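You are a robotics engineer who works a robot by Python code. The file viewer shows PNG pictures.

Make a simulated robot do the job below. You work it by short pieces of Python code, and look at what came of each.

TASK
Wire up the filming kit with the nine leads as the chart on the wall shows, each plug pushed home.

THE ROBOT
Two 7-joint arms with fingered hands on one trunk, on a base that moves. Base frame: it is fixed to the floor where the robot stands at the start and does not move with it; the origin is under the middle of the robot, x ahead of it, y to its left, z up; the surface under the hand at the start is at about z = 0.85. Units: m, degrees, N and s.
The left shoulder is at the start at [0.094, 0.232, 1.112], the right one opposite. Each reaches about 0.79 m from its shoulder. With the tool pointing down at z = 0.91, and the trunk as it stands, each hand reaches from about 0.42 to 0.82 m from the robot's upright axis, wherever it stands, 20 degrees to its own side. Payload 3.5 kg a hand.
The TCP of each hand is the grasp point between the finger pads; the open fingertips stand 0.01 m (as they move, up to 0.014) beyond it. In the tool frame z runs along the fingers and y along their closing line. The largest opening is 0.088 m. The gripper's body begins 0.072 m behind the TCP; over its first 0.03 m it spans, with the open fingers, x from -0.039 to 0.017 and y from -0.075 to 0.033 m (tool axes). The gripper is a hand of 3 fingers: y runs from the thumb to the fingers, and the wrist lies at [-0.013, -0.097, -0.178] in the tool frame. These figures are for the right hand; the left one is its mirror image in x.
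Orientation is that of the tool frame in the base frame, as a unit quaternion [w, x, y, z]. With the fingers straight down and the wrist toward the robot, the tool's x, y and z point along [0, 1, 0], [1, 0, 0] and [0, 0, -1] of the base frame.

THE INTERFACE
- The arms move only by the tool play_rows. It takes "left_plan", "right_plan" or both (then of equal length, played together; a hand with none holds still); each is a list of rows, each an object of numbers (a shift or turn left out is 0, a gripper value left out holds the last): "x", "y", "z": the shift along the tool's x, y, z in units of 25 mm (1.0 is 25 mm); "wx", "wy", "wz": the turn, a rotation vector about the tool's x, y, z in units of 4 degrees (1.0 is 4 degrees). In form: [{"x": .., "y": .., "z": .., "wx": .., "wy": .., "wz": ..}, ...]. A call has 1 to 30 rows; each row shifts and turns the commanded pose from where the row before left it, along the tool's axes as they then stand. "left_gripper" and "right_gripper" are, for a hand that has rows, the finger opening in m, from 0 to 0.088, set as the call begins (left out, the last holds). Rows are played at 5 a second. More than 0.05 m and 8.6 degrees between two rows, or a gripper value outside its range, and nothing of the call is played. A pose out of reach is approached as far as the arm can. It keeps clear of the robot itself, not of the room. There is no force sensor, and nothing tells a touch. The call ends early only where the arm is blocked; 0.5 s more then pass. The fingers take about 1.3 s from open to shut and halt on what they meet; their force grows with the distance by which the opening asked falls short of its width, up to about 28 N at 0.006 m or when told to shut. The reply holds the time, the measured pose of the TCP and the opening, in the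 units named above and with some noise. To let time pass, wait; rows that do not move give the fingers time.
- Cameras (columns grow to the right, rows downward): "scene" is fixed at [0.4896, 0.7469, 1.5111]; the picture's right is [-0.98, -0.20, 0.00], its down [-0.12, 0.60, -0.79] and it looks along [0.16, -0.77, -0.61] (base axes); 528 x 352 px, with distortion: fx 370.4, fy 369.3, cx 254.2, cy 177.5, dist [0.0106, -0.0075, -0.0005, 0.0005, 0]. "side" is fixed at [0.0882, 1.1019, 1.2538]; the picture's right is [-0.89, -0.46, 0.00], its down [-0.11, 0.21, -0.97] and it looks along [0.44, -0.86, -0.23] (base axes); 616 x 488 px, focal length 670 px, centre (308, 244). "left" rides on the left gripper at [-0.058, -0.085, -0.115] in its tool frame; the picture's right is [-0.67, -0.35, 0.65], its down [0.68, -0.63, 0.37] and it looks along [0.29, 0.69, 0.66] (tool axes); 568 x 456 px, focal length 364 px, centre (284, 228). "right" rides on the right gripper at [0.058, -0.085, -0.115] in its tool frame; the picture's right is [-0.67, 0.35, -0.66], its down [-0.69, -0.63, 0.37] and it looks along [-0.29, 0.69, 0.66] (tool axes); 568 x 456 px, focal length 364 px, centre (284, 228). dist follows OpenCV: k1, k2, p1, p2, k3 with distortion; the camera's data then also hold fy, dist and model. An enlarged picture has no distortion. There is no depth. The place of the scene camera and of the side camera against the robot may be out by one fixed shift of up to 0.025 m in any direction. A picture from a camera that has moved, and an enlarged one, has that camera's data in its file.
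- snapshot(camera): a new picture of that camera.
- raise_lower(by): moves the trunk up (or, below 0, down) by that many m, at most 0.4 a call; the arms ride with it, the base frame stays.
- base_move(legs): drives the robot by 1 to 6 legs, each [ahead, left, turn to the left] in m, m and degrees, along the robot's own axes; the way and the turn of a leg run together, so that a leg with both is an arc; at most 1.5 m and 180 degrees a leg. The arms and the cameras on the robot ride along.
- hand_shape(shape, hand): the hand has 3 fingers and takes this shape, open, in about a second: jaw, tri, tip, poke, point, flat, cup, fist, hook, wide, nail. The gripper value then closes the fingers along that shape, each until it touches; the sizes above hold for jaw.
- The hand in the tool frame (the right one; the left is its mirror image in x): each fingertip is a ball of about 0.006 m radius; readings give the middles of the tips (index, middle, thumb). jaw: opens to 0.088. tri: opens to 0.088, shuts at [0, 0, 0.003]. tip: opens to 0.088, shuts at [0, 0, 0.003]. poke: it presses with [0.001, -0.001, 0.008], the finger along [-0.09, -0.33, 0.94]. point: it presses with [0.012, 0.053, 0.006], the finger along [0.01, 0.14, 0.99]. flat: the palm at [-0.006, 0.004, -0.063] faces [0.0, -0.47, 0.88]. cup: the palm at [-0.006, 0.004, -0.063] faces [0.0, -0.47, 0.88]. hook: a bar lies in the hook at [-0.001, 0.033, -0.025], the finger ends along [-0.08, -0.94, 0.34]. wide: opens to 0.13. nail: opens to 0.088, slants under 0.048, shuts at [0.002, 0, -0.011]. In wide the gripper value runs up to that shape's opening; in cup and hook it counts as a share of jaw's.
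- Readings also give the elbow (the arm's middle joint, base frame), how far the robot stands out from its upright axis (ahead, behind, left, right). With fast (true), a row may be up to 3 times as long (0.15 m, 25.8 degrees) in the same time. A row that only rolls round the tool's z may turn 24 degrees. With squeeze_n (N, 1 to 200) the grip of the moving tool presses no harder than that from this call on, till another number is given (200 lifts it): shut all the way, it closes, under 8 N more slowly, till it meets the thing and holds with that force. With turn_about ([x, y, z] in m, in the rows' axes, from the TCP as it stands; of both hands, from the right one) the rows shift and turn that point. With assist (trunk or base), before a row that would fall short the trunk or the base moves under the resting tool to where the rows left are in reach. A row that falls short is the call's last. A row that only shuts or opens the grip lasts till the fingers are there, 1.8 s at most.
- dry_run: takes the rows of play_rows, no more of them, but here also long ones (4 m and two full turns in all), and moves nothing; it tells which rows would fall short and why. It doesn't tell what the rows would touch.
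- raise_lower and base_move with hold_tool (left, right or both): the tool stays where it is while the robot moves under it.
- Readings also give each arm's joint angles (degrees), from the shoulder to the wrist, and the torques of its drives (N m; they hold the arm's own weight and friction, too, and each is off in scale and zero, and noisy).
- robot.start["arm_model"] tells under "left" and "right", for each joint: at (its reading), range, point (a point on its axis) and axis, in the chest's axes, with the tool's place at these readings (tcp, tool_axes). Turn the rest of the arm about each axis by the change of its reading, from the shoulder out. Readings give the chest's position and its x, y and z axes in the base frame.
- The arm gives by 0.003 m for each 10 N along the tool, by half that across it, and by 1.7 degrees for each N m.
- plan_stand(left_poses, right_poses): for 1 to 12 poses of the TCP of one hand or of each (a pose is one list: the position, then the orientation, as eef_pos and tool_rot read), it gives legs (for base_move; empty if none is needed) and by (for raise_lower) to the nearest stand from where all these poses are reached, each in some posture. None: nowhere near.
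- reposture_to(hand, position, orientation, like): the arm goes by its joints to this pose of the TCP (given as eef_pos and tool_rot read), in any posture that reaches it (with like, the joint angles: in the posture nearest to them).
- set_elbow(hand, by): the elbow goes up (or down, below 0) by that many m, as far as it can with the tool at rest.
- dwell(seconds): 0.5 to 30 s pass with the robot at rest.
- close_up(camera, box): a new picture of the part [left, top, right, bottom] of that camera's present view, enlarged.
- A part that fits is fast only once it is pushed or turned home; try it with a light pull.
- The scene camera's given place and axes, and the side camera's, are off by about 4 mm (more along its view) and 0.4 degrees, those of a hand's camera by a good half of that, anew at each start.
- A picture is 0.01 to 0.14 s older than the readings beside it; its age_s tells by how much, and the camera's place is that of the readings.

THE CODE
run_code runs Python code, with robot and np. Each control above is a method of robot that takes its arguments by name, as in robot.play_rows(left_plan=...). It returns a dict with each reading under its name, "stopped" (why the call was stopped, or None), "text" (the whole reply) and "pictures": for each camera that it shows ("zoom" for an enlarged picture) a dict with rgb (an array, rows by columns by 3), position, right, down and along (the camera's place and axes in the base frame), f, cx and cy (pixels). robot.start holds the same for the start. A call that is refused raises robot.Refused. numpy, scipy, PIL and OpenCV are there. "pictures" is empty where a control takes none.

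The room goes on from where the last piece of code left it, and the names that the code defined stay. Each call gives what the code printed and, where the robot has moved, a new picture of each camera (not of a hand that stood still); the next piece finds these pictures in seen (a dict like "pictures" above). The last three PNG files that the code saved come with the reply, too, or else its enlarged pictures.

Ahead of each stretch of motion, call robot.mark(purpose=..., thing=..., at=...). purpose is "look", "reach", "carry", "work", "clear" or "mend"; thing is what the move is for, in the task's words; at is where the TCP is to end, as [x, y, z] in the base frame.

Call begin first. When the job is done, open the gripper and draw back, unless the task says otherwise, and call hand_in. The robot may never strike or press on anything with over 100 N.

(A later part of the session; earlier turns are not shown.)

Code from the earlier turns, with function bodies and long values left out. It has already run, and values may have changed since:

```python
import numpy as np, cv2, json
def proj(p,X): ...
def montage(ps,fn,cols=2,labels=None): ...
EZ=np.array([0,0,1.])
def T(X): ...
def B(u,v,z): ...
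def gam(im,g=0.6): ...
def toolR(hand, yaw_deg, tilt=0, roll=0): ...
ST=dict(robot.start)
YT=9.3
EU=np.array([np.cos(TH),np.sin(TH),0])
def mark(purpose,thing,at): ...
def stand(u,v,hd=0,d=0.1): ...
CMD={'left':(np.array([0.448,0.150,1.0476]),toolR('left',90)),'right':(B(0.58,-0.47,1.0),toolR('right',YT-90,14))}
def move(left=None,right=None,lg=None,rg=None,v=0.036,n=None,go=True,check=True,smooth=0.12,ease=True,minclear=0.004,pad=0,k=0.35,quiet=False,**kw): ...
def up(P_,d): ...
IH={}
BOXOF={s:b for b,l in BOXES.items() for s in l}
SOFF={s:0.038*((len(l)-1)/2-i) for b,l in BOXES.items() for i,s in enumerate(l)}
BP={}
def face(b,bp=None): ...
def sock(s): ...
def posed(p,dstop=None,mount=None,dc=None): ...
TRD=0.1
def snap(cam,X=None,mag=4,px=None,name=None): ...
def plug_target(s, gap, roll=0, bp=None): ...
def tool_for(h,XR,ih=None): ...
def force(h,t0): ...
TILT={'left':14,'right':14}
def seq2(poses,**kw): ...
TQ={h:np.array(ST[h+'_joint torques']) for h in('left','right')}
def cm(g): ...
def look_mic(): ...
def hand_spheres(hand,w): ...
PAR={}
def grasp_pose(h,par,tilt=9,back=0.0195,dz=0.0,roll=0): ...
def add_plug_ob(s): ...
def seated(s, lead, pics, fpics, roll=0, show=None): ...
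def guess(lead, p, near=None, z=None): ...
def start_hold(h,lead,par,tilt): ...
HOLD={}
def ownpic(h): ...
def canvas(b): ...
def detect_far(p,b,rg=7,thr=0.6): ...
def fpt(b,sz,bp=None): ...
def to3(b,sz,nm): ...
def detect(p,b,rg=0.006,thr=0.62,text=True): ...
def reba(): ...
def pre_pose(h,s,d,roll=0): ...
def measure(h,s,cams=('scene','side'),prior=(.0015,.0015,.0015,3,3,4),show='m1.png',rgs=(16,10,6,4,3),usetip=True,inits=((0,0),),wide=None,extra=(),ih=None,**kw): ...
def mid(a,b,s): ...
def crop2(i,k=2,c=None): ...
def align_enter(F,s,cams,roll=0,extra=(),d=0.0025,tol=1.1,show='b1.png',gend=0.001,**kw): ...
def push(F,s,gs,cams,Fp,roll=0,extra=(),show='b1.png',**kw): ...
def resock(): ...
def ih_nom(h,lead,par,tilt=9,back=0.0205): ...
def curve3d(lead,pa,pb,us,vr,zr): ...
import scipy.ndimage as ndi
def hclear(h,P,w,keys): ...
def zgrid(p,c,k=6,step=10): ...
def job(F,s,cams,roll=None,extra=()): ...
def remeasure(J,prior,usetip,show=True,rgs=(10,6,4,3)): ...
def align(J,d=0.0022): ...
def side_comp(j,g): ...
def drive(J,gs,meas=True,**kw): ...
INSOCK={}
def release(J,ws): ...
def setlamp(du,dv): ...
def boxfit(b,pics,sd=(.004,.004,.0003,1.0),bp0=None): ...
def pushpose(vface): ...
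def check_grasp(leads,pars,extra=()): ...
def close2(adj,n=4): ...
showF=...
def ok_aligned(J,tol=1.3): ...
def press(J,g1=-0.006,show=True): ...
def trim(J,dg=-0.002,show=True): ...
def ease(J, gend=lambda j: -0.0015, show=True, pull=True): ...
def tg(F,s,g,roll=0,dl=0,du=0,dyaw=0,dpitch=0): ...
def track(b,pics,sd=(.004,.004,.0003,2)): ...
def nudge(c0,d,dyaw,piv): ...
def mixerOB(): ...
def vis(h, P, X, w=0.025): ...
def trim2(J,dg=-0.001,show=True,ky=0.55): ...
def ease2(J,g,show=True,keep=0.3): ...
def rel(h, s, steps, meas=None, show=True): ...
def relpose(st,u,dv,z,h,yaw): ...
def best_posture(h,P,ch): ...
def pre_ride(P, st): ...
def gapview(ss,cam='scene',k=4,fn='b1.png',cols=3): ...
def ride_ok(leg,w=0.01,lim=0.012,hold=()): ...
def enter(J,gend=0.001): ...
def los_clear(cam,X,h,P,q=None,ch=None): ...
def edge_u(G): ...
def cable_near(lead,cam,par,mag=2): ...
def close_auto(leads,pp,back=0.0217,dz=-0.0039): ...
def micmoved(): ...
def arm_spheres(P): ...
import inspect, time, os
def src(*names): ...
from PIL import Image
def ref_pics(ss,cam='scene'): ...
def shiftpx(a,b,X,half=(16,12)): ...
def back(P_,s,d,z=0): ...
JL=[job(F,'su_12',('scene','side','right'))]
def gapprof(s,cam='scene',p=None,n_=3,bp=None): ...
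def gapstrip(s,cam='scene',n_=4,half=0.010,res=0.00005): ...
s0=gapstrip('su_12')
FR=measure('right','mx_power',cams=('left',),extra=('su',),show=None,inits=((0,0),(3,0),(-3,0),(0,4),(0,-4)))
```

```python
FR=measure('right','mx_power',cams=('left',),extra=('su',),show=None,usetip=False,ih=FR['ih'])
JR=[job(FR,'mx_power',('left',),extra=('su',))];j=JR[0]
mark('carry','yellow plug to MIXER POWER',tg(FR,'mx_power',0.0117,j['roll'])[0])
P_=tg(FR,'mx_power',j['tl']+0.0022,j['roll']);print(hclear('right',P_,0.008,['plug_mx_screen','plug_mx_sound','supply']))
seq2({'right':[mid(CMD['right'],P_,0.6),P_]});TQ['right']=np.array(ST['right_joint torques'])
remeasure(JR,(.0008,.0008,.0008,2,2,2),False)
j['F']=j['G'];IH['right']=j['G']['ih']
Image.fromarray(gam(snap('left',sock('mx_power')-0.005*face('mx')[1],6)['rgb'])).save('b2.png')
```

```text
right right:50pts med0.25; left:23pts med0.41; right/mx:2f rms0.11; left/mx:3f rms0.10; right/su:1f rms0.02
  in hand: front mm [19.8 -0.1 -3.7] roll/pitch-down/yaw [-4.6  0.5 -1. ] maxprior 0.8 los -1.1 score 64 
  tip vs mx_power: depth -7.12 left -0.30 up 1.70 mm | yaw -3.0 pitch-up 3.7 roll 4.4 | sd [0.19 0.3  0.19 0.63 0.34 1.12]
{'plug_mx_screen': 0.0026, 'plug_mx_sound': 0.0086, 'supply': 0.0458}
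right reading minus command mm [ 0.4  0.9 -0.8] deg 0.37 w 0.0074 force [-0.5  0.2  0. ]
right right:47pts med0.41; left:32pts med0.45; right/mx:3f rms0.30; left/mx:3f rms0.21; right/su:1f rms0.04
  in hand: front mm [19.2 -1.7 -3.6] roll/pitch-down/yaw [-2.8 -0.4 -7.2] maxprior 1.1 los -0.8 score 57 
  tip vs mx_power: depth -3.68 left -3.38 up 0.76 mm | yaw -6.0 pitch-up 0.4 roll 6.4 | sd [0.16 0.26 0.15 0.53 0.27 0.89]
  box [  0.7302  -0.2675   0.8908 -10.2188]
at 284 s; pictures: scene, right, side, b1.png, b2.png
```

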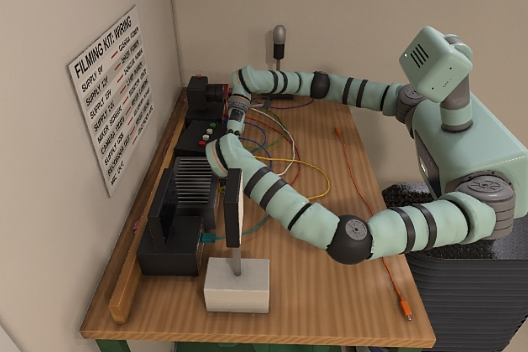

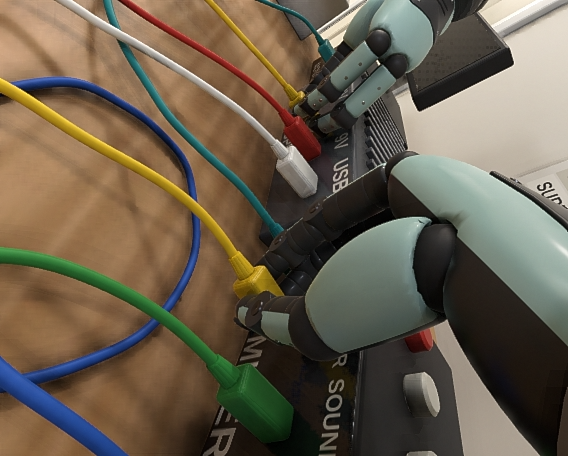

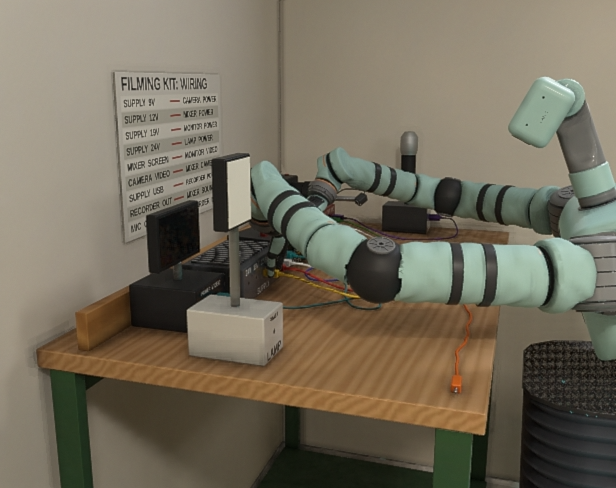

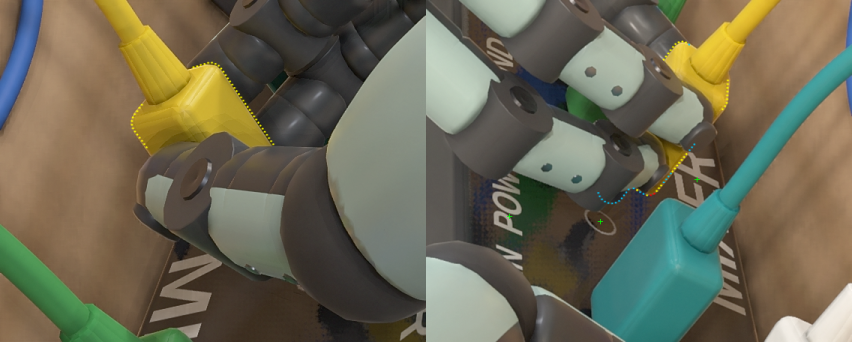

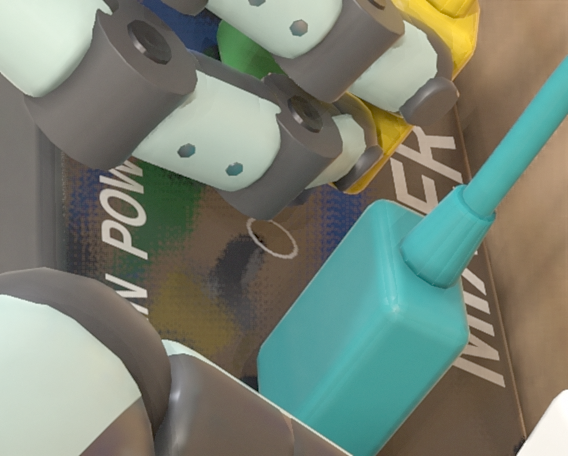

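```python
remeasure(JR,(.001,.001,.001,2,2,4),False,rgs=(16,10,6,4,3),show=True);print(ST['right_fingertips'],ST['right_width'])
remeasure(JR,(.001,.001,.001,2,2,4),False,show=False)
```

```text
right right:48pts med0.30; left:28pts med0.51; right/mx:3f rms0.26; left/mx:3f rms0.25; right/su:1f rms0.05
  in hand: front mm [19.1 -2.1 -3.4] roll/pitch-down/yaw [-2.8 -0.4 -7.8] maxprior 0.9 los -0.8 score 65 
  tip vs mx_power: depth -3.60 left -3.79 up 0.70 mm | yaw -6.6 pitch-up 0.4 roll 6.4 | sd [0.18 0.27 0.16 0.54 0.28 0.92]
  box [  0.73    -0.2674   0.8909 -10.2292]
[[0.0056, 0.0108, 0.0025], [-0.0091, 0.009, 0.0021], [0.0032, -0.0101, 0.0019]] 0.0074
right right:48pts med0.32; left:29pts med0.48; right/mx:3f rms0.26; left/mx:3f rms0.25; right/su:1f rms0.06
  in hand: front mm [19.  -2.2 -3.3] roll/pitch-down/yaw [-2.9 -0.4 -7.8] maxprior 0.9 los -0.8 score 65 
  tip vs mx_power: depth -3.58 left -3.84 up 0.71 mm | yaw -6.6 pitch-up 0.4 roll 6.3 | sd [0.18 0.27 0.16 0.53 0.28 0.93]
  box [  0.73    -0.2674   0.8909 -10.2305]
at 284 s; pictures: b1.png
```

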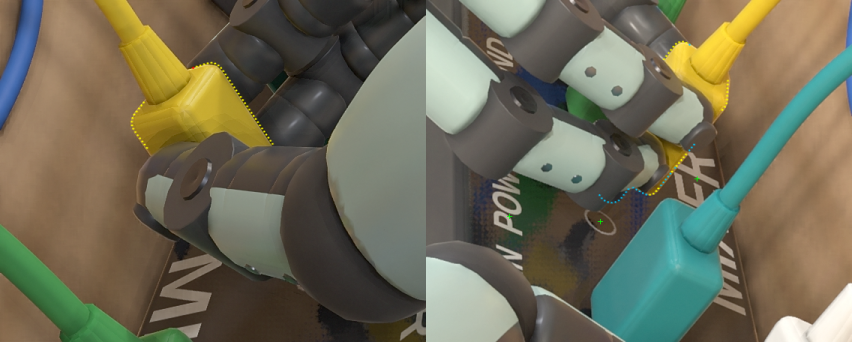

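```python
j=JR[0];j['F']=j['G'];IH['right']=j['G']['ih']
P_=tg(j['F'],'mx_power',j['tl']+0.0016,j['roll'],dl=0.0004,dyaw=-2.5);print(T(P_[0]-CMD['right'][0])*1000,hclear('right',P_,0.008,['plug_mx_screen','plug_mx_sound','supply']))
seq2({'right':[mid(CMD['right'],P_,s) for s in(0.5,1,1)]})
remeasure(JR,(.001,.001,.001,2,2,4),False,rgs=(16,10,6,4,3),show=False);time.sleep(1)
remeasure(JR,(.001,.001,.001,2,2,3),False);print(ST['right_fingertips'])
Image.fromarray(gam(snap('left',sock('mx_power')-0.005*face('mx')[1],6)['rgb'])).save('b2.png')
```

```text
[ 2.2002  1.5162 -0.4926] {'plug_mx_screen': 0.0009, 'plug_mx_sound': 0.01, 'supply': 0.0424}
right reading minus command mm [-0.9  1.1  0.8] deg 0.35 w 0.0074 force [-0.6 -0.3  0.2]
right right:47pts med0.24; left:28pts med0.47; right/mx:2f rms0.17; left/mx:1f rms0.19; right/su:2f rms0.05
  in hand: front mm [19.5 -2.4 -3.2] roll/pitch-down/yaw [-2.8 -0.7 -8.9] maxprior 0.5 los -1.1 score 64 
  tip vs mx_power: depth -1.33 left -0.51 up 0.28 mm | yaw -3.3 pitch-up -0.3 roll 4.5 | sd [0.19 0.31 0.2  0.64 0.33 0.98]
  box [  0.7298  -0.2672   0.8911 -10.3437]
right right:48pts med0.22; left:28pts med0.44; right/mx:2f rms0.16; left/mx:1f rms0.19; right/su:2f rms0.05
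  in hand: front mm [19.5 -2.4 -3.2] roll/pitch-down/yaw [-2.8 -0.7 -8.9] maxprior 0.5 los -1.2 score 65 
  tip vs mx_power: depth -1.32 left -0.52 up 0.28 mm | yaw -3.3 pitch-up -0.3 roll 4.5 | sd [0.19 0.31 0.2  0.63 0.33 0.99]
  box [  0.7298  -0.2672   0.8911 -10.3378]
[[0.0042, 0.0109, 0.0034], [-0.0091, 0.009, 0.0021], [0.0023, -0.0099, 0.0023]]
at 285 s; pictures: scene, right, side, b1.png, b2.png
```

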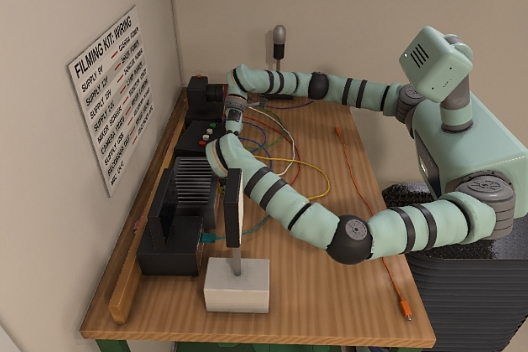

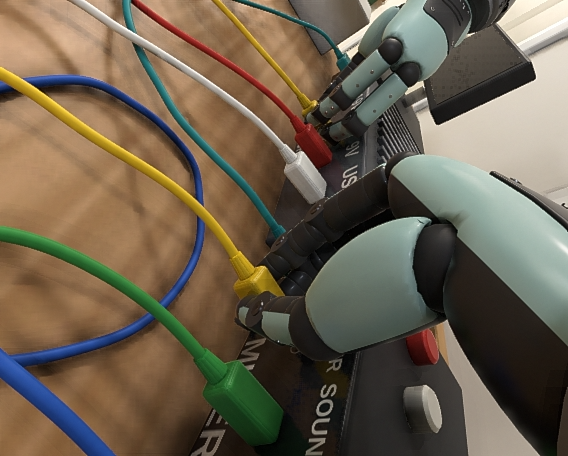

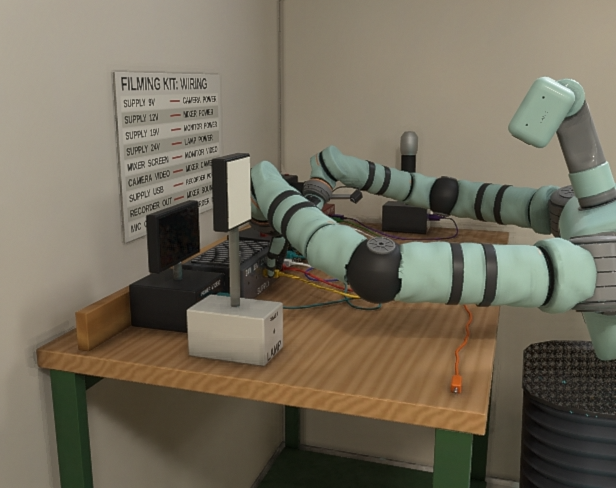

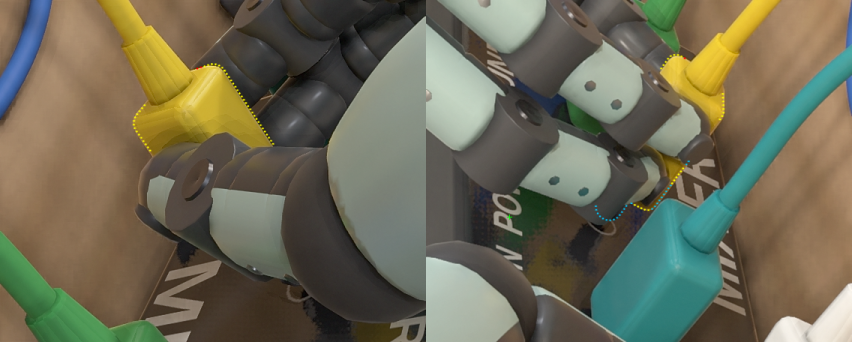

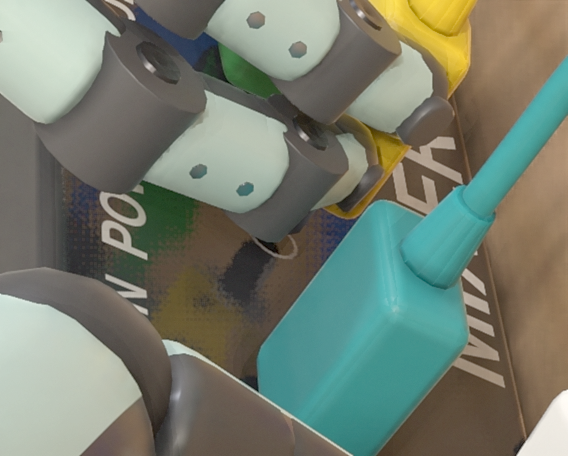

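```python
j=JR[0];j['F']=j['G'];IH['right']=j['G']['ih'];TQ['right']=np.array(ST['right_joint torques'])
mark('work','yellow plug into MIXER POWER',tg(j['F'],'mx_power',0,j['roll'])[0])
seq2({'right':[tg(j['F'],'mx_power',g,j['roll'],dl,0,dy) for g,dl,dy in((0.0103,0.0006,-3.2),(0.0075,0.0005,-3.0),(0.0043,0.0003,-2.6),(0.001,0.0,-2.2))]});j['g']=0.001
remeasure(JR,(.002,.001,.001,2,2,4),False,rgs=(16,10,6,4,3));print(ST['right_fingertips'])
```

```text
right reading minus command mm [-2.4  2.6  2.4] deg 0.16 w 0.0078 force [ 9.2 -0.7 -0.6]
right right:49pts med0.18; left:24pts med0.36; right/mx:2f rms0.02; right/su:1f rms0.03
  in hand: front mm [18.1 -2.9 -3.2] roll/pitch-down/yaw [ -2.7   0.1 -11. ] maxprior 0.3 los -1.1 score 64 
  tip vs mx_power: depth 4.64 left -0.03 up 0.60 mm | yaw -4.6 pitch-up -1.1 roll 4.3 | sd [0.85 0.83 0.79 0.62 0.32 1.  ]
  box [  0.7297  -0.2668   0.891  -10.1214]
[[0.0042, 0.0109, 0.0034], [-0.0091, 0.009, 0.0021], [0.0029, -0.0096, 0.0021]]
at 286 s; pictures: scene, right, side, b1.png
```

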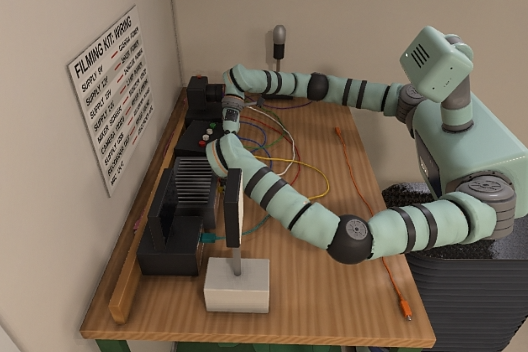

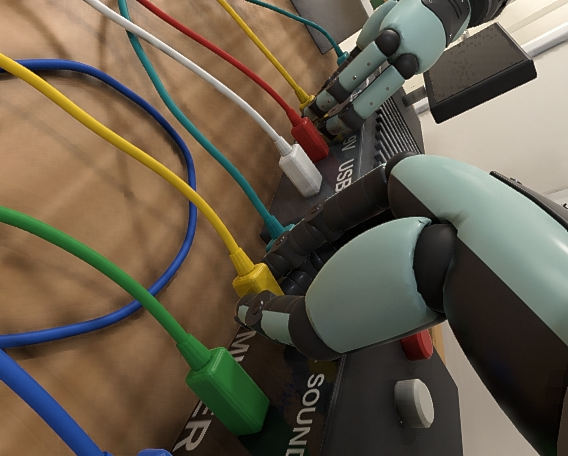

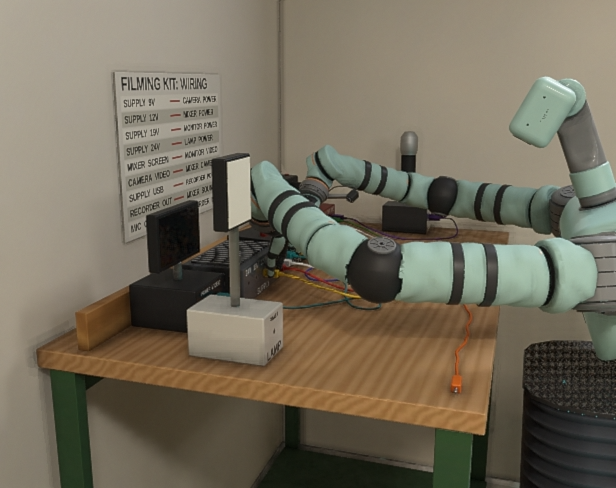

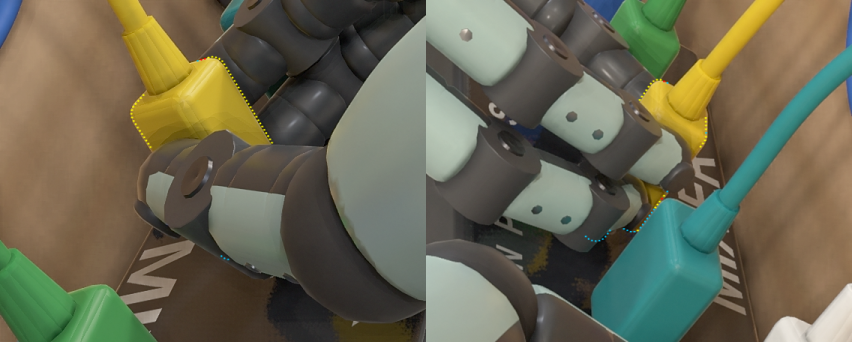

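```python
j=JR[0];INSOCK['right']='mx_power';j['dl']=-0.0016;j['du']=-0.0006;j['dy']=-1.8
seq2({'right':[tg(j['F'],'mx_power',g,j['roll'],side_comp(j,g)*s,j['du']*s,j['dy']) for g,s in((-0.001,0.75),(-0.0037,1),(-0.0062,1))]});j['g']=-0.0062
remeasure(JR,(.002,.001,.001,2,2,4),False,rgs=(16,10,6,4,3));print(ST['right_fingertips'])
Image.fromarray(gam(snap('left',sock('mx_power')-0.005*face('mx')[1],6)['rgb'])).save('b2.png')
```

```text
right reading minus command mm [-2.4  4.3  1.8] deg 0.21 w 0.0079 force [14.6 -2.6  1. ]
right right:53pts med0.15; left:24pts med0.32; right/mx:4f rms0.17
  in hand: front mm [17.  -1.7 -3.3] roll/pitch-down/yaw [-3.2  1.2 -6. ] maxprior 0.5 los -0.7 score 68 
  tip vs mx_power: depth 10.13 left 0.21 up -0.18 mm | yaw 0.9 pitch-up -1.6 roll 3.7 | sd [0.32 0.21 0.19 0.57 0.33 0.94]
  box [  0.7296  -0.2672   0.891  -10.1192]
[[0.0054, 0.0119, 0.0026], [-0.009, 0.0097, 0.0031], [0.0017, -0.0103, 0.0022]]
at 287 s; pictures: scene, right, side, b1.png, b2.png
```

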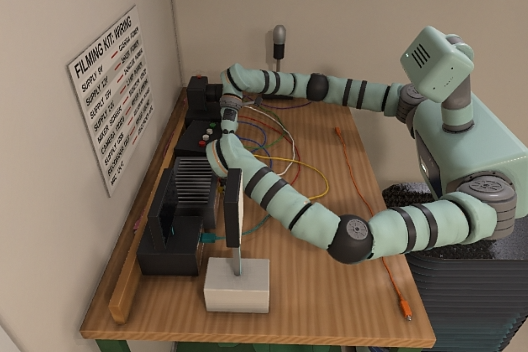

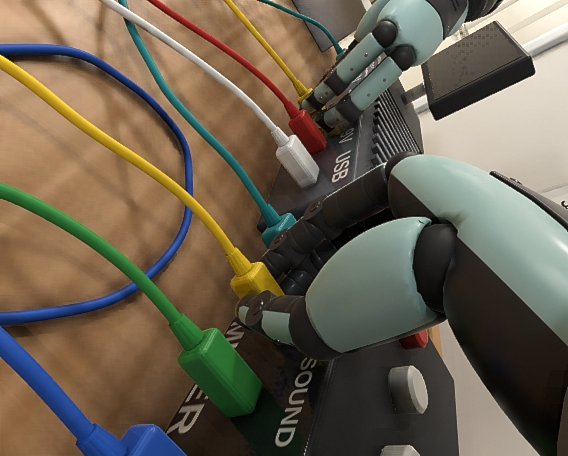

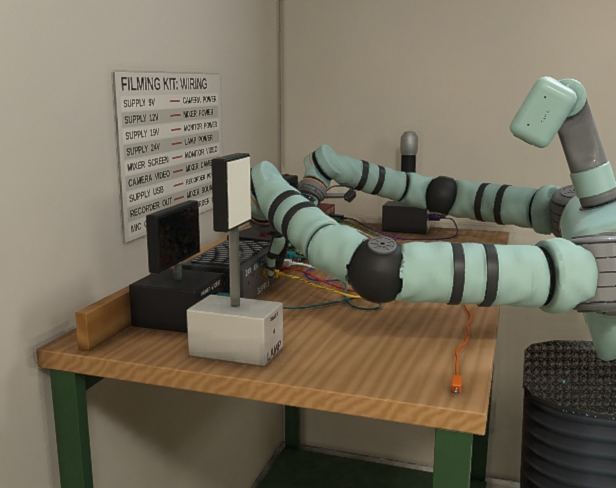

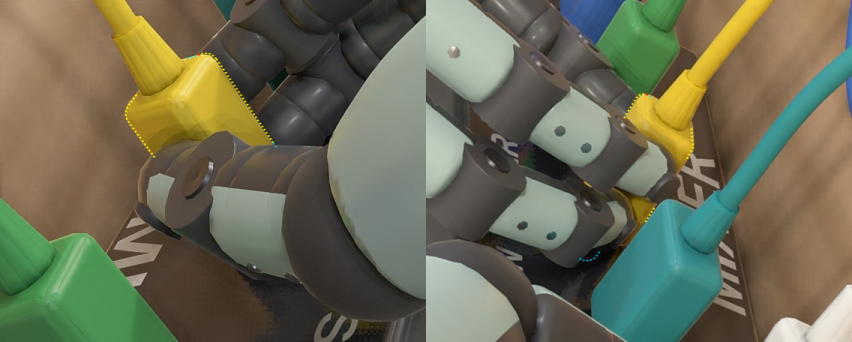

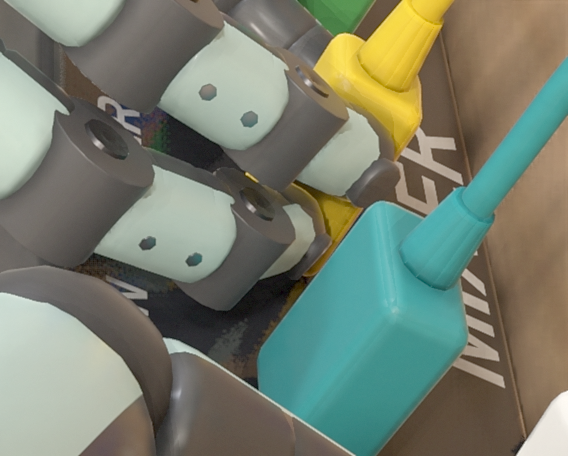

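```python
Xr=sock('mx_power')-0.033*face('mx')[1]
a=snap('left',Xr,6)
trim2(JR,-0.001,show=False);b=snap('left',Xr,6);print('after push',shiftpx(a,b,Xr,(30,30)))
JR[0]['dl0']=-0.0008
ease2(JR,-0.0003,show=False);c=snap('left',Xr,6);print('after pull',shiftpx(b,c,Xr,(30,30)))
montage([gam(x['rgb']) for x in(a,b,c)],'b1.png',3)
```

```text
right to [-0.0072 -0.0028 -0.0013 -2.2761] shift [ 1.  -0.1 -0.7]
right reading minus command mm [-4.1  3.3  1.9] deg 0.44 w 0.008 force [15.5 -2.   0.2]
right right:56pts med0.13; left:26pts med0.39; right/mx:3f rms0.22
  in hand: front mm [16.  -1.3 -3.2] roll/pitch-down/yaw [-3.7  0.3 -5.6] maxprior 0.6 los -0.8 score 73 
  tip vs mx_power: depth 10.15 left 0.25 up -0.04 mm | yaw 0.9 pitch-up -0.8 roll 3.3 | sd [0.37 0.21 0.19 0.57 0.3  0.95]
  box [  0.7292  -0.267    0.8911 -10.1504]
after push [0.08 0.18 1.  ]
right reading minus command mm [0.7 0.7 1.7] deg 0.26 w 0.0079 force [ 1.1  0.7 -1.5]
right right:56pts med0.17; left:21pts med0.61; right/mx:5f rms0.14
  in hand: front mm [18.2 -1.6 -2.9] roll/pitch-down/yaw [-3.7  0.7 -4.9] maxprior 0.5 los -0.5 score 65 
  tip vs mx_power: depth 9.91 left 0.56 up -0.06 mm | yaw 2.6 pitch-up -0.9 roll 3.4 | sd [0.32 0.21 0.19 0.62 0.4  1.05]
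  box [  0.7295  -0.2674   0.8908 -10.1242]
after pull [ 0.93 -0.55  1.  ]
at 288 s; pictures: scene, side, b1.png
```

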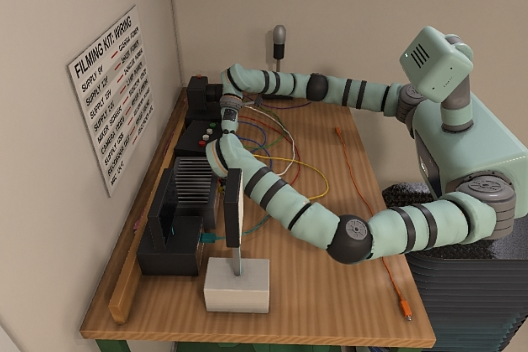

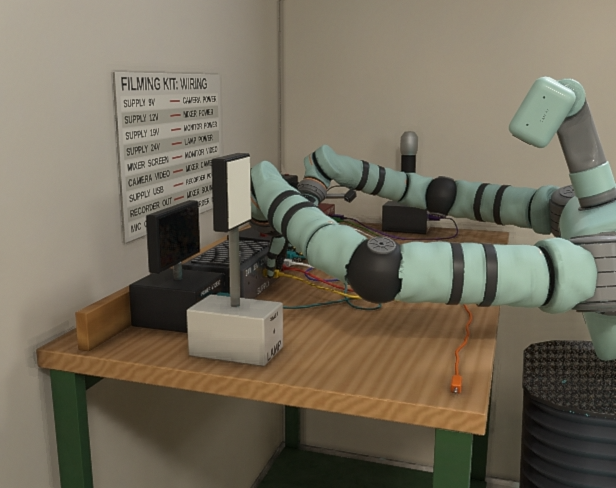

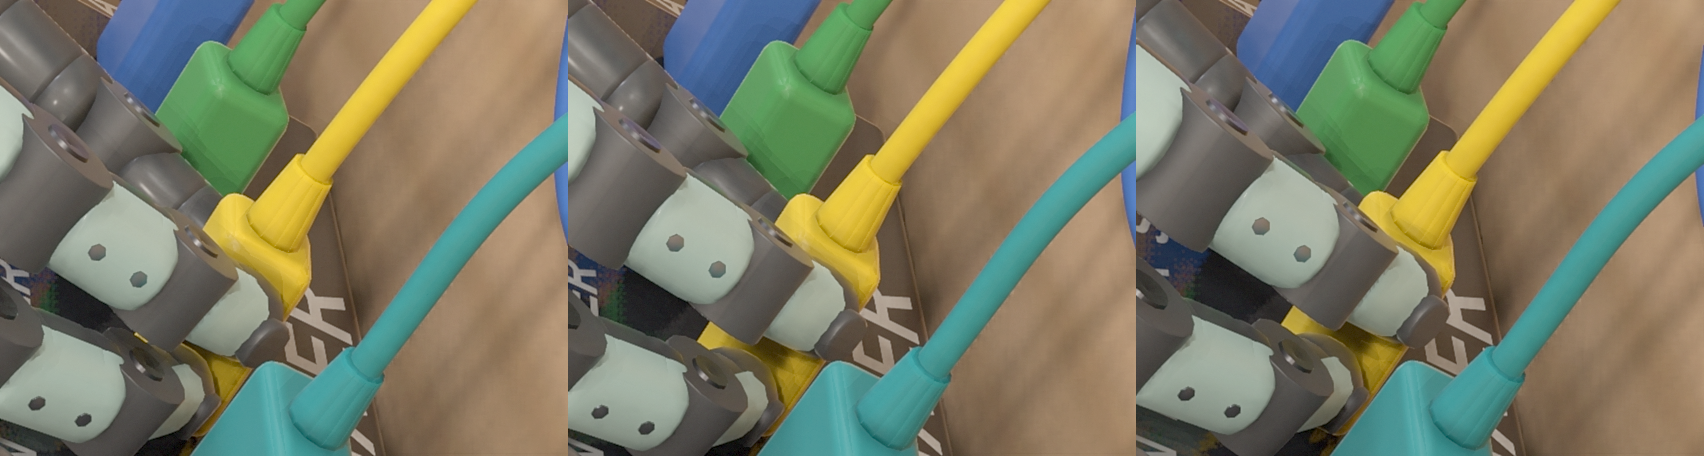

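```python
release(JL+JR,(0.020,0.018))
print(BP['su'],BP['mx'])
ihb=ih_nom('right','blue',PAR['blueR'],9,0.020)
PB=tool_for('right',plug_target('cam_video',0.0005,0),ihb)
print(T(PB[0]),hclear('right',PB,0.027,['plug_cam_power','plug_cam_video','lens','lens2','lens3','cambase','mixerC','plug_mx_cam']))
cL,cR=CMD['left'],CMD['right']
st=(-0.21,-0.09,0.0)
GL=grasp_pose('left',PAR['orL'],9,0.0195);GR=grasp_pose('right',PAR['orR'],9,0.0195)
for s_ in[(-0.19,-0.09,0),(-0.21,-0.09,0),(-0.24,-0.09,0),(-0.21,-0.06,0),(-0.21,-0.12,0)]:
    ch=stand(*s_,TRD);print(s_,best_posture('left',GL,ch),best_posture('right',GR,ch))
n_=face('mx')[1]
wR=[(cR[0]-0.008*n_+0.024*EZ,cR[1]),(B(0.675,-0.29,0.945),mid(cR,PB,0.4)[1]),(B(0.675,-0.39,0.942),PB[1]),(PB[0]-0.016*EU+0.026*EZ,PB[1]),PB]
WL=(B(0.545,0.06,0.955),toolR('left',YT+70,9))
wL=[(cL[0]-0.012*EU+0.024*EZ,cL[1]),(B(0.63,-0.04,0.95),mid(cL,WL,0.3)[1]),WL]
move(left=wL,right=wR,rg=0.018,go=False,v=0.03)
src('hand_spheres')
```

```text
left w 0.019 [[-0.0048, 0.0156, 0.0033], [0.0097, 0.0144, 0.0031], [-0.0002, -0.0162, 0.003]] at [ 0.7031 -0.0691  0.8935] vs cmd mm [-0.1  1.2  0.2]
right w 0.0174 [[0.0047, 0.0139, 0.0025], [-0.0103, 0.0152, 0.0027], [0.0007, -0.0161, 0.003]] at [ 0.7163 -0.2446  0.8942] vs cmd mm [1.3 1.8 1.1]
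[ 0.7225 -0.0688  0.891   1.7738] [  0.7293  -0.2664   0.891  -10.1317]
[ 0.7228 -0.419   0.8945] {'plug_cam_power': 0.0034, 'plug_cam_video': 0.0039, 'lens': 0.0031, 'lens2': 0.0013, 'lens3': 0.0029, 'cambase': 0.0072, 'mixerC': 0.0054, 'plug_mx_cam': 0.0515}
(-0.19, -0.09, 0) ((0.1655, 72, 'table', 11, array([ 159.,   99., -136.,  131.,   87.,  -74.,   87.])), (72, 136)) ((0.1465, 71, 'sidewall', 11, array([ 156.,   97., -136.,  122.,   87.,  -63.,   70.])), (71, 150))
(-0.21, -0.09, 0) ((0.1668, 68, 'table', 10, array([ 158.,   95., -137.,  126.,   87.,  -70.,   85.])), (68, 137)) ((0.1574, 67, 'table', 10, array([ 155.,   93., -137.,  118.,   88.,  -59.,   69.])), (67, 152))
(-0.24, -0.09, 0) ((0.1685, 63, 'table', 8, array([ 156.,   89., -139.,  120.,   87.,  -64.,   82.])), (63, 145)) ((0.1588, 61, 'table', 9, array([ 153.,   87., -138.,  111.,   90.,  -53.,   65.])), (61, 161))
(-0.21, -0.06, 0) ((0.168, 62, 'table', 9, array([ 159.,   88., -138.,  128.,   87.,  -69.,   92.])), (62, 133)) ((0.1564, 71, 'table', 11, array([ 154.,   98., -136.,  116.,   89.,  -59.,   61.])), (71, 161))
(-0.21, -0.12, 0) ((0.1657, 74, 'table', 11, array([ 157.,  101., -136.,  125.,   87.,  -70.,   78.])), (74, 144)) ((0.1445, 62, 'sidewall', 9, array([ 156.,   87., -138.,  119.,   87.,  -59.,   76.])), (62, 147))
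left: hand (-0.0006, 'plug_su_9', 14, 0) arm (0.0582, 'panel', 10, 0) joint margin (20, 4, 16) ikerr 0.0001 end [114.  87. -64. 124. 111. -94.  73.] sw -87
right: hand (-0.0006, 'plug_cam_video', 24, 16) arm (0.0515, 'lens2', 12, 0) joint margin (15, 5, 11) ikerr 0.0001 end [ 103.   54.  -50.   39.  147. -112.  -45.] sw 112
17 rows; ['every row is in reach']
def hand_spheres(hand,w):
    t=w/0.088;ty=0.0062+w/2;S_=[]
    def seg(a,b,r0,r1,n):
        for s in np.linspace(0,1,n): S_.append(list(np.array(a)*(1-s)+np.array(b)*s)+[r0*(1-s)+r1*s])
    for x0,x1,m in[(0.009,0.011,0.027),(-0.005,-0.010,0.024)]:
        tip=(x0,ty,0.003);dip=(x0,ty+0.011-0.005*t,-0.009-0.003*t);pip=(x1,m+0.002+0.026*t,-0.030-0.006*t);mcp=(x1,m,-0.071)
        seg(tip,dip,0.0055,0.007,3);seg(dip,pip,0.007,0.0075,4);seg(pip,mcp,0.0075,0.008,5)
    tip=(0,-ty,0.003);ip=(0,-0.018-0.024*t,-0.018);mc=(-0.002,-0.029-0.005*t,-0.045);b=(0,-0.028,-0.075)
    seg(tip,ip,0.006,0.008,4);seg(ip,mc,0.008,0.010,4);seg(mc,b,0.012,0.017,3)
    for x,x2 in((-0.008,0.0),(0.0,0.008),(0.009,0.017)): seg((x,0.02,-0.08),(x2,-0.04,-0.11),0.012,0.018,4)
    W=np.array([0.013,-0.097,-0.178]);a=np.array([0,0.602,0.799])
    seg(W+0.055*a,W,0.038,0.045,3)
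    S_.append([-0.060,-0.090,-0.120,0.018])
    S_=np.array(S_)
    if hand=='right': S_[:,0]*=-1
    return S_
at 290 s; pictures: scene, right, left, side
```

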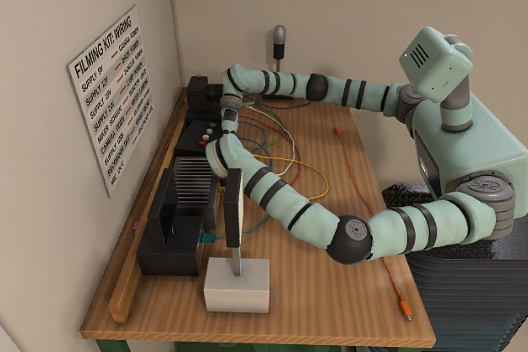

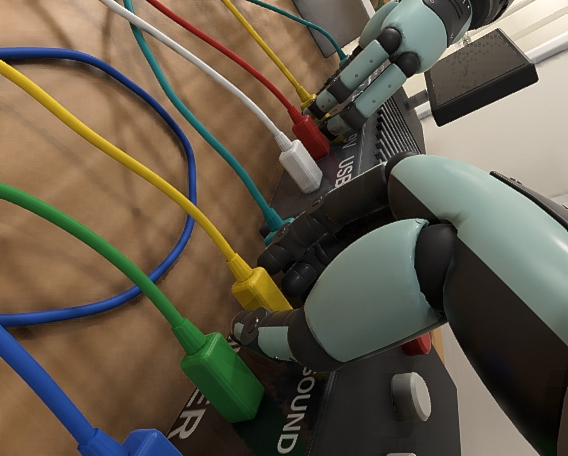

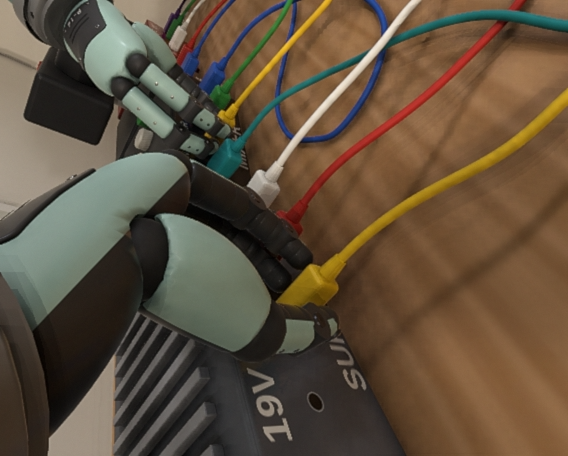

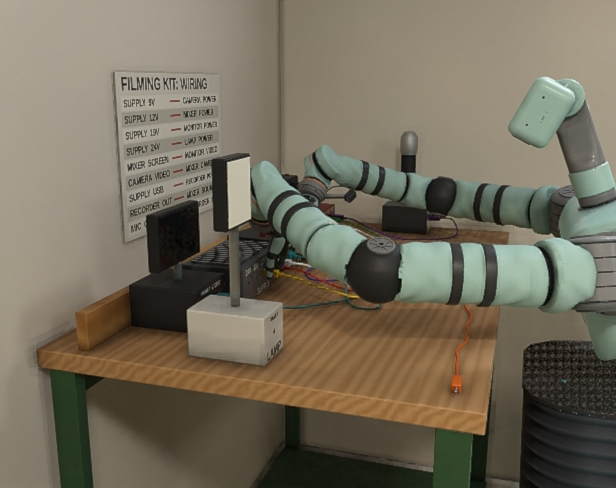

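```python
ihb=ih_nom('right','blue',PAR['blueR'],16,0.020)
PB=tool_for('right',plug_target('cam_video',0.0005,0),ihb)
print(T(PB[0]),hclear('right',PB,0.027,['plug_cam_power','plug_cam_video','lens','lens2','lens3','cambase','mixerC','plug_mx_cam']))
HB=up(PB,0.032)
wR=[(cR[0]-0.008*n_+0.024*EZ,cR[1]),(B(0.678,-0.29,0.942),mid(cR,PB,0.4)[1]),(B(0.685,-0.385,0.94),PB[1]),HB]
mark('reach','blue plug in CAMERA VIDEO',PB[0])
r=move(left=wL,right=wR,v=0.03,minclear=-0.002,pad=1)
if r:
    montage([gapstrip(s) for s in('su_12','su_9','mx_power','cam_power','cam_video','mx_cam')],'b1.png',3)
    F=seated('cam_video','blue',[snap('right',sock('cam_video')-0.018*EU,4),snap('scene',sock('cam_video')-0.018*EU,6)],[],show='b2.png') if False else None
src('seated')
```

```text
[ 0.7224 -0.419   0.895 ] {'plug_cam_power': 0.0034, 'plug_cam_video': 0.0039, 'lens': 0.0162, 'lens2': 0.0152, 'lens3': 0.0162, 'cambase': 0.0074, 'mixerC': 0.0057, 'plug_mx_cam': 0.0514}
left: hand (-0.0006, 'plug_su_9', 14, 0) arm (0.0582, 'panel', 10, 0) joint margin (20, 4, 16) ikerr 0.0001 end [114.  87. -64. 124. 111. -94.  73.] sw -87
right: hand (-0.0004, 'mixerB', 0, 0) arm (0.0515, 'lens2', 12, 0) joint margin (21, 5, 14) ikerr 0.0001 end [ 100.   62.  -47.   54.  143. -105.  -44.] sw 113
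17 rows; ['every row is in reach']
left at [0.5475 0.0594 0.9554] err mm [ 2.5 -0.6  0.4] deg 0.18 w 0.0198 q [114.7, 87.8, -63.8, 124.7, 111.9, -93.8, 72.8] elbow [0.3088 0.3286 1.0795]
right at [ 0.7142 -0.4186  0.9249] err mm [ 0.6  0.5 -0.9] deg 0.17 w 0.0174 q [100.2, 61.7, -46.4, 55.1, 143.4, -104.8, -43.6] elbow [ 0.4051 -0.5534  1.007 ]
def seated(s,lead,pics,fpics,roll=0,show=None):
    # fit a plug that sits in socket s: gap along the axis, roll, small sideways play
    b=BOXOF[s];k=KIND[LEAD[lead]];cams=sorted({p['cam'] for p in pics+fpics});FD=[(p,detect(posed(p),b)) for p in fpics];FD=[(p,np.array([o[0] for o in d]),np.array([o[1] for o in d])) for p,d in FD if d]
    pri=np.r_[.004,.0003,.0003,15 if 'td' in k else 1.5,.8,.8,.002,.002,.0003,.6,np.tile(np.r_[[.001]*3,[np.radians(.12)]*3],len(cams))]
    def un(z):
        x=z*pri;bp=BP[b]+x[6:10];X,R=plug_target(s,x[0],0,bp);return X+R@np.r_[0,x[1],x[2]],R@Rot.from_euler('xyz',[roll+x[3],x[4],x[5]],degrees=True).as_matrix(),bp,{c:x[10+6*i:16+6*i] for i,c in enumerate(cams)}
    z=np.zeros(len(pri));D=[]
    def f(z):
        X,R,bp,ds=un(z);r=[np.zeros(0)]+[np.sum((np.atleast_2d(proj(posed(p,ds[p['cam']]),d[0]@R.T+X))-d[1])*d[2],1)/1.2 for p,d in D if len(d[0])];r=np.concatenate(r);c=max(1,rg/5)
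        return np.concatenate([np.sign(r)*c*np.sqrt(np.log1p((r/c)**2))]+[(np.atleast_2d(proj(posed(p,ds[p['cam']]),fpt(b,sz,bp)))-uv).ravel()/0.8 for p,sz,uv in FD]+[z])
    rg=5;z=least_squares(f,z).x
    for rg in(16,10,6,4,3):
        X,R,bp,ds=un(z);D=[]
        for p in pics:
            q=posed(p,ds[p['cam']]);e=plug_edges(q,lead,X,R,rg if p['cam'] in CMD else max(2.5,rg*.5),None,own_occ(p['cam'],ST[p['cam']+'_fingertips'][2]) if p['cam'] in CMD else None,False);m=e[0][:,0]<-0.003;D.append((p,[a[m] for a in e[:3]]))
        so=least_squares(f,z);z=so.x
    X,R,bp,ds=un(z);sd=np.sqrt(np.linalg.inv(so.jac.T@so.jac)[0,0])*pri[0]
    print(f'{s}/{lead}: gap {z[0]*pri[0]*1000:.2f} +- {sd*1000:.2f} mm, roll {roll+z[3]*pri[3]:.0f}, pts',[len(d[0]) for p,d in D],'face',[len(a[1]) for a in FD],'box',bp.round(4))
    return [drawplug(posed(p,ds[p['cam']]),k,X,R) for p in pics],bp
at 294 s; pictures: scene, right, left, side, b1.png
```

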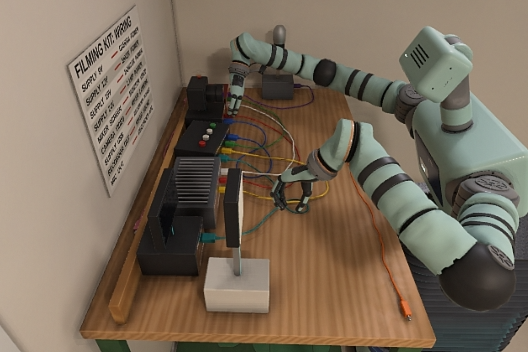

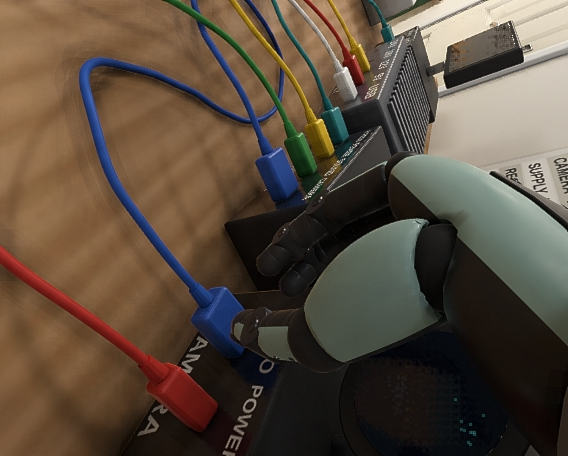

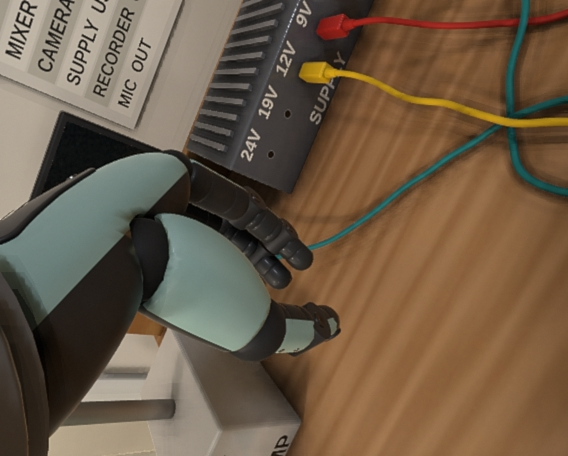

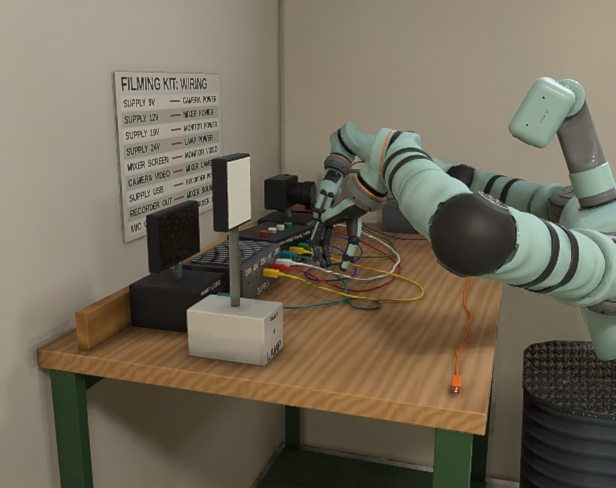

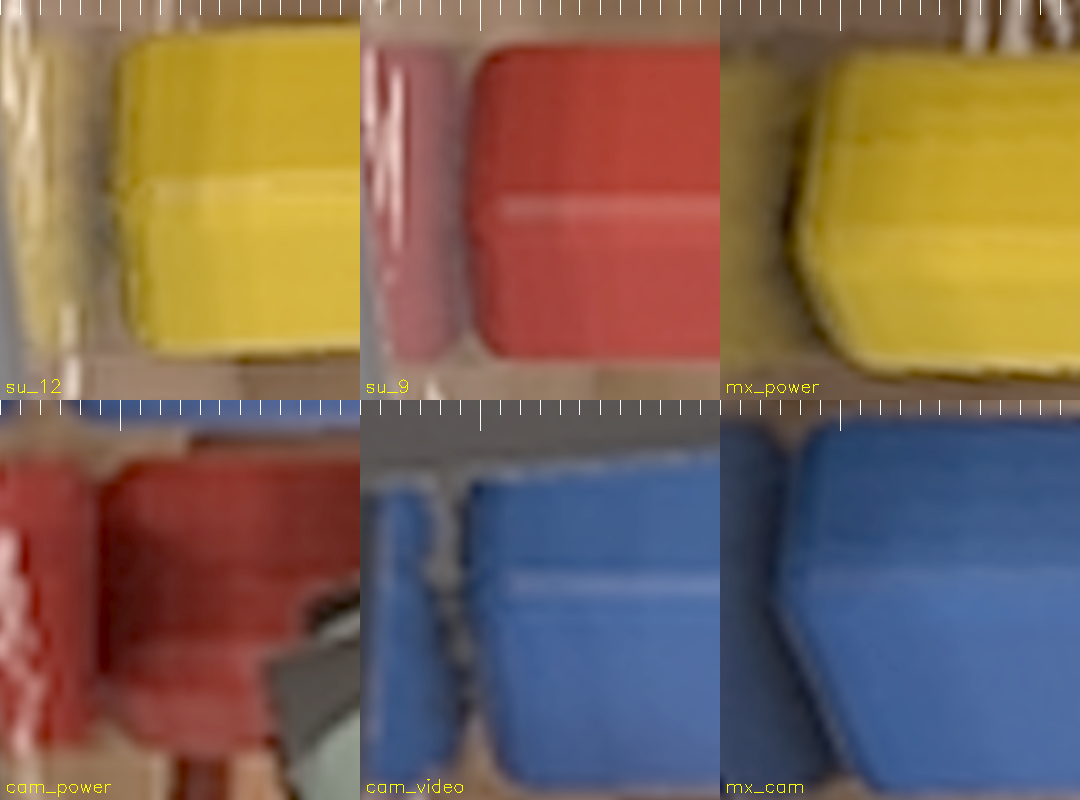

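```python
X=sock('cam_video')-0.018*EU
pr=[snap('right',X,4),snap('scene',X,6)];fp=[snap('right',px=(298,330),mag=1.55),pr[1]]
ims,bp=seated('cam_video','blue',pr,fp)
PB=tool_for('right',plug_target('cam_video',0.0005,0,bp),ihb);print(T(PB[0]))
r=move(right=[up(PB,0.013),PB],rg=0.0275,n=5,pad=1,minclear=0.0)
HOLD['right']='blue';TILT['right']=16;IH['right']=ihb
F=measure('right','cam_video',cams=('scene',),show=None,usetip=False,prior=(.002,.002,.0015,2,2,2));showF(F,'b1.png')
```

```text
cam_video/blue: gap -0.24 +- 0.32 mm, roll -1, pts [83, 26] face [4, 1] box [ 0.7435 -0.4388  0.8911  0.7473]
[ 0.7219 -0.4201  0.8951]
right: hand (0.0022, 'plug_cam_power', 25, 5) arm (0.0723, 'table', 2, 5) joint margin (21, 5, 0) ikerr 0.0001 end [  97.   60.  -46.   52.  141. -102.  -49.] sw 113
5 rows; ['every row is in reach']
right at [ 0.7214 -0.4209  0.8976] err mm [-0.5 -0.8  2.5] deg 0.17 w 0.0264 q [97.4, 59.9, -45.6, 53.0, 141.4, -102.9, -47.7] elbow [ 0.4064 -0.5493  0.9925]
right right:72pts med0.24; scene:5pts med0.11; right/cam:3f rms0.13
  in hand: front mm [21.4  1.5 -4.5] roll/pitch-down/yaw [-1.6  0.7  2.3] maxprior 0.6 los 0.1 score 67 
  tip vs cam_video: depth 7.86 left -0.05 up 0.60 mm | yaw 2.8 pitch-up -0.8 roll -1.6 | sd [0.84 0.7  0.87 0.71 0.61 0.81]
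at 295 s; pictures: scene, right, side, b1.png
```

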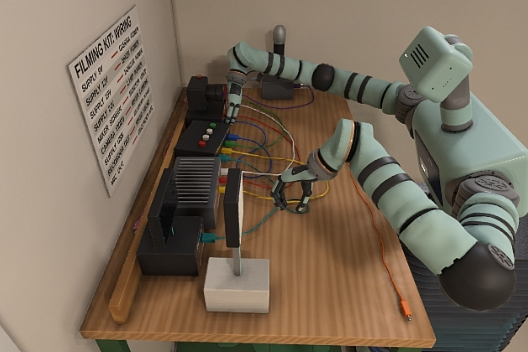

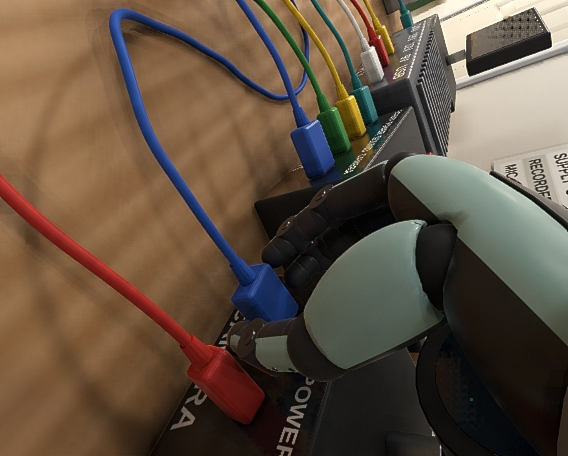

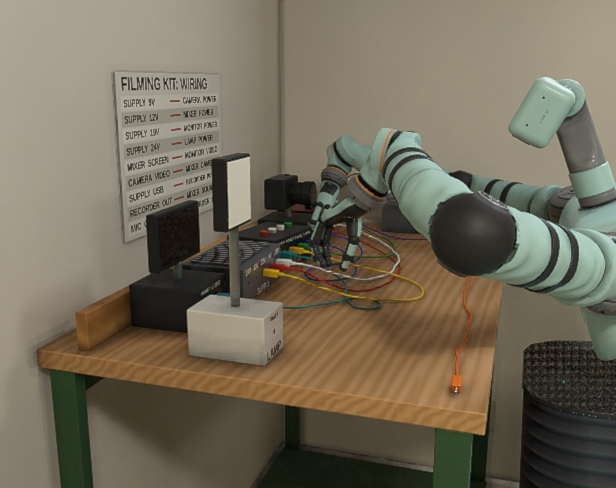

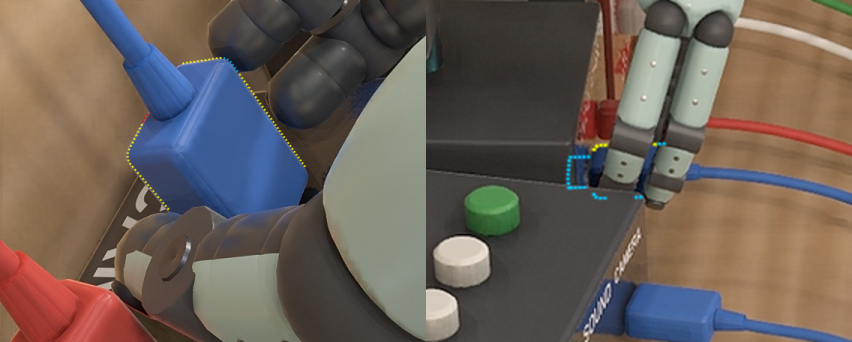

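```python
c,n,l=face('cam');Xr=sock('cam_video')-0.04*n
a=snap('scene',Xr,6);s0=gapstrip('cam_video')
close2({'right':(0.0014*n+0.0012*l-0.0008*EZ,0)});TQ['right']=np.array(ST['right_joint torques'])
b=snap('scene',Xr,6);print('after close',shiftpx(a,b,Xr,(8,10)))
mark('work','blue plug into CAMERA VIDEO',CMD['right'][0]+0.0055*n)
c0=CMD['right']
seq2({'right':rel('right','cam_video',[(2,0,0),(4,-0.4,-0.3),(5.8,-0.8,-0.7)])})
c_=snap('scene',Xr,6);print('after push',shiftpx(a,c_,Xr,(8,10)),'box',shiftpx(a,c_,sock('cam_video')+0.02*n+0.033*EZ-0.03*l,(20,12)))
montage([s0,gapstrip('cam_video')],'b1.png',2)
F=measure('right','cam_video',cams=('scene',),show=None,usetip=False,prior=(.002,.002,.0015,2,2,2));showF(F,'b2.png')
```

```text
right 0.0164 [[0.0052, 0.0145, 0.0032], [-0.0093, 0.0152, 0.0032], [-0.0001, -0.0144, 0.0019]] [ 0.725  -0.4196  0.8966]
after close [-2.11  0.22  0.97]
right reading minus command mm [-1.9  1.3  2.3] deg 0.19 w 0.0163 force [12.4 -1.9 -1.2]
after push [-4.77  0.33  0.93] box [0.89 0.89 0.98]
right right:33pts med0.16; scene:2pts med0.43; right/cam:4f rms0.11
  in hand: front mm [18.4  0.4 -4.9] roll/pitch-down/yaw [-0.3  2.1 -1.4] maxprior 0.4 los -0.5 score 32 
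  tip vs cam_video: depth 9.28 left 0.31 up -0.14 mm | yaw -0.8 pitch-up -2.3 roll -0.3 | sd [0.83 0.91 0.99 1.31 1.18 1.51]
at 297 s; pictures: scene, right, side, b1.png, b2.png
```

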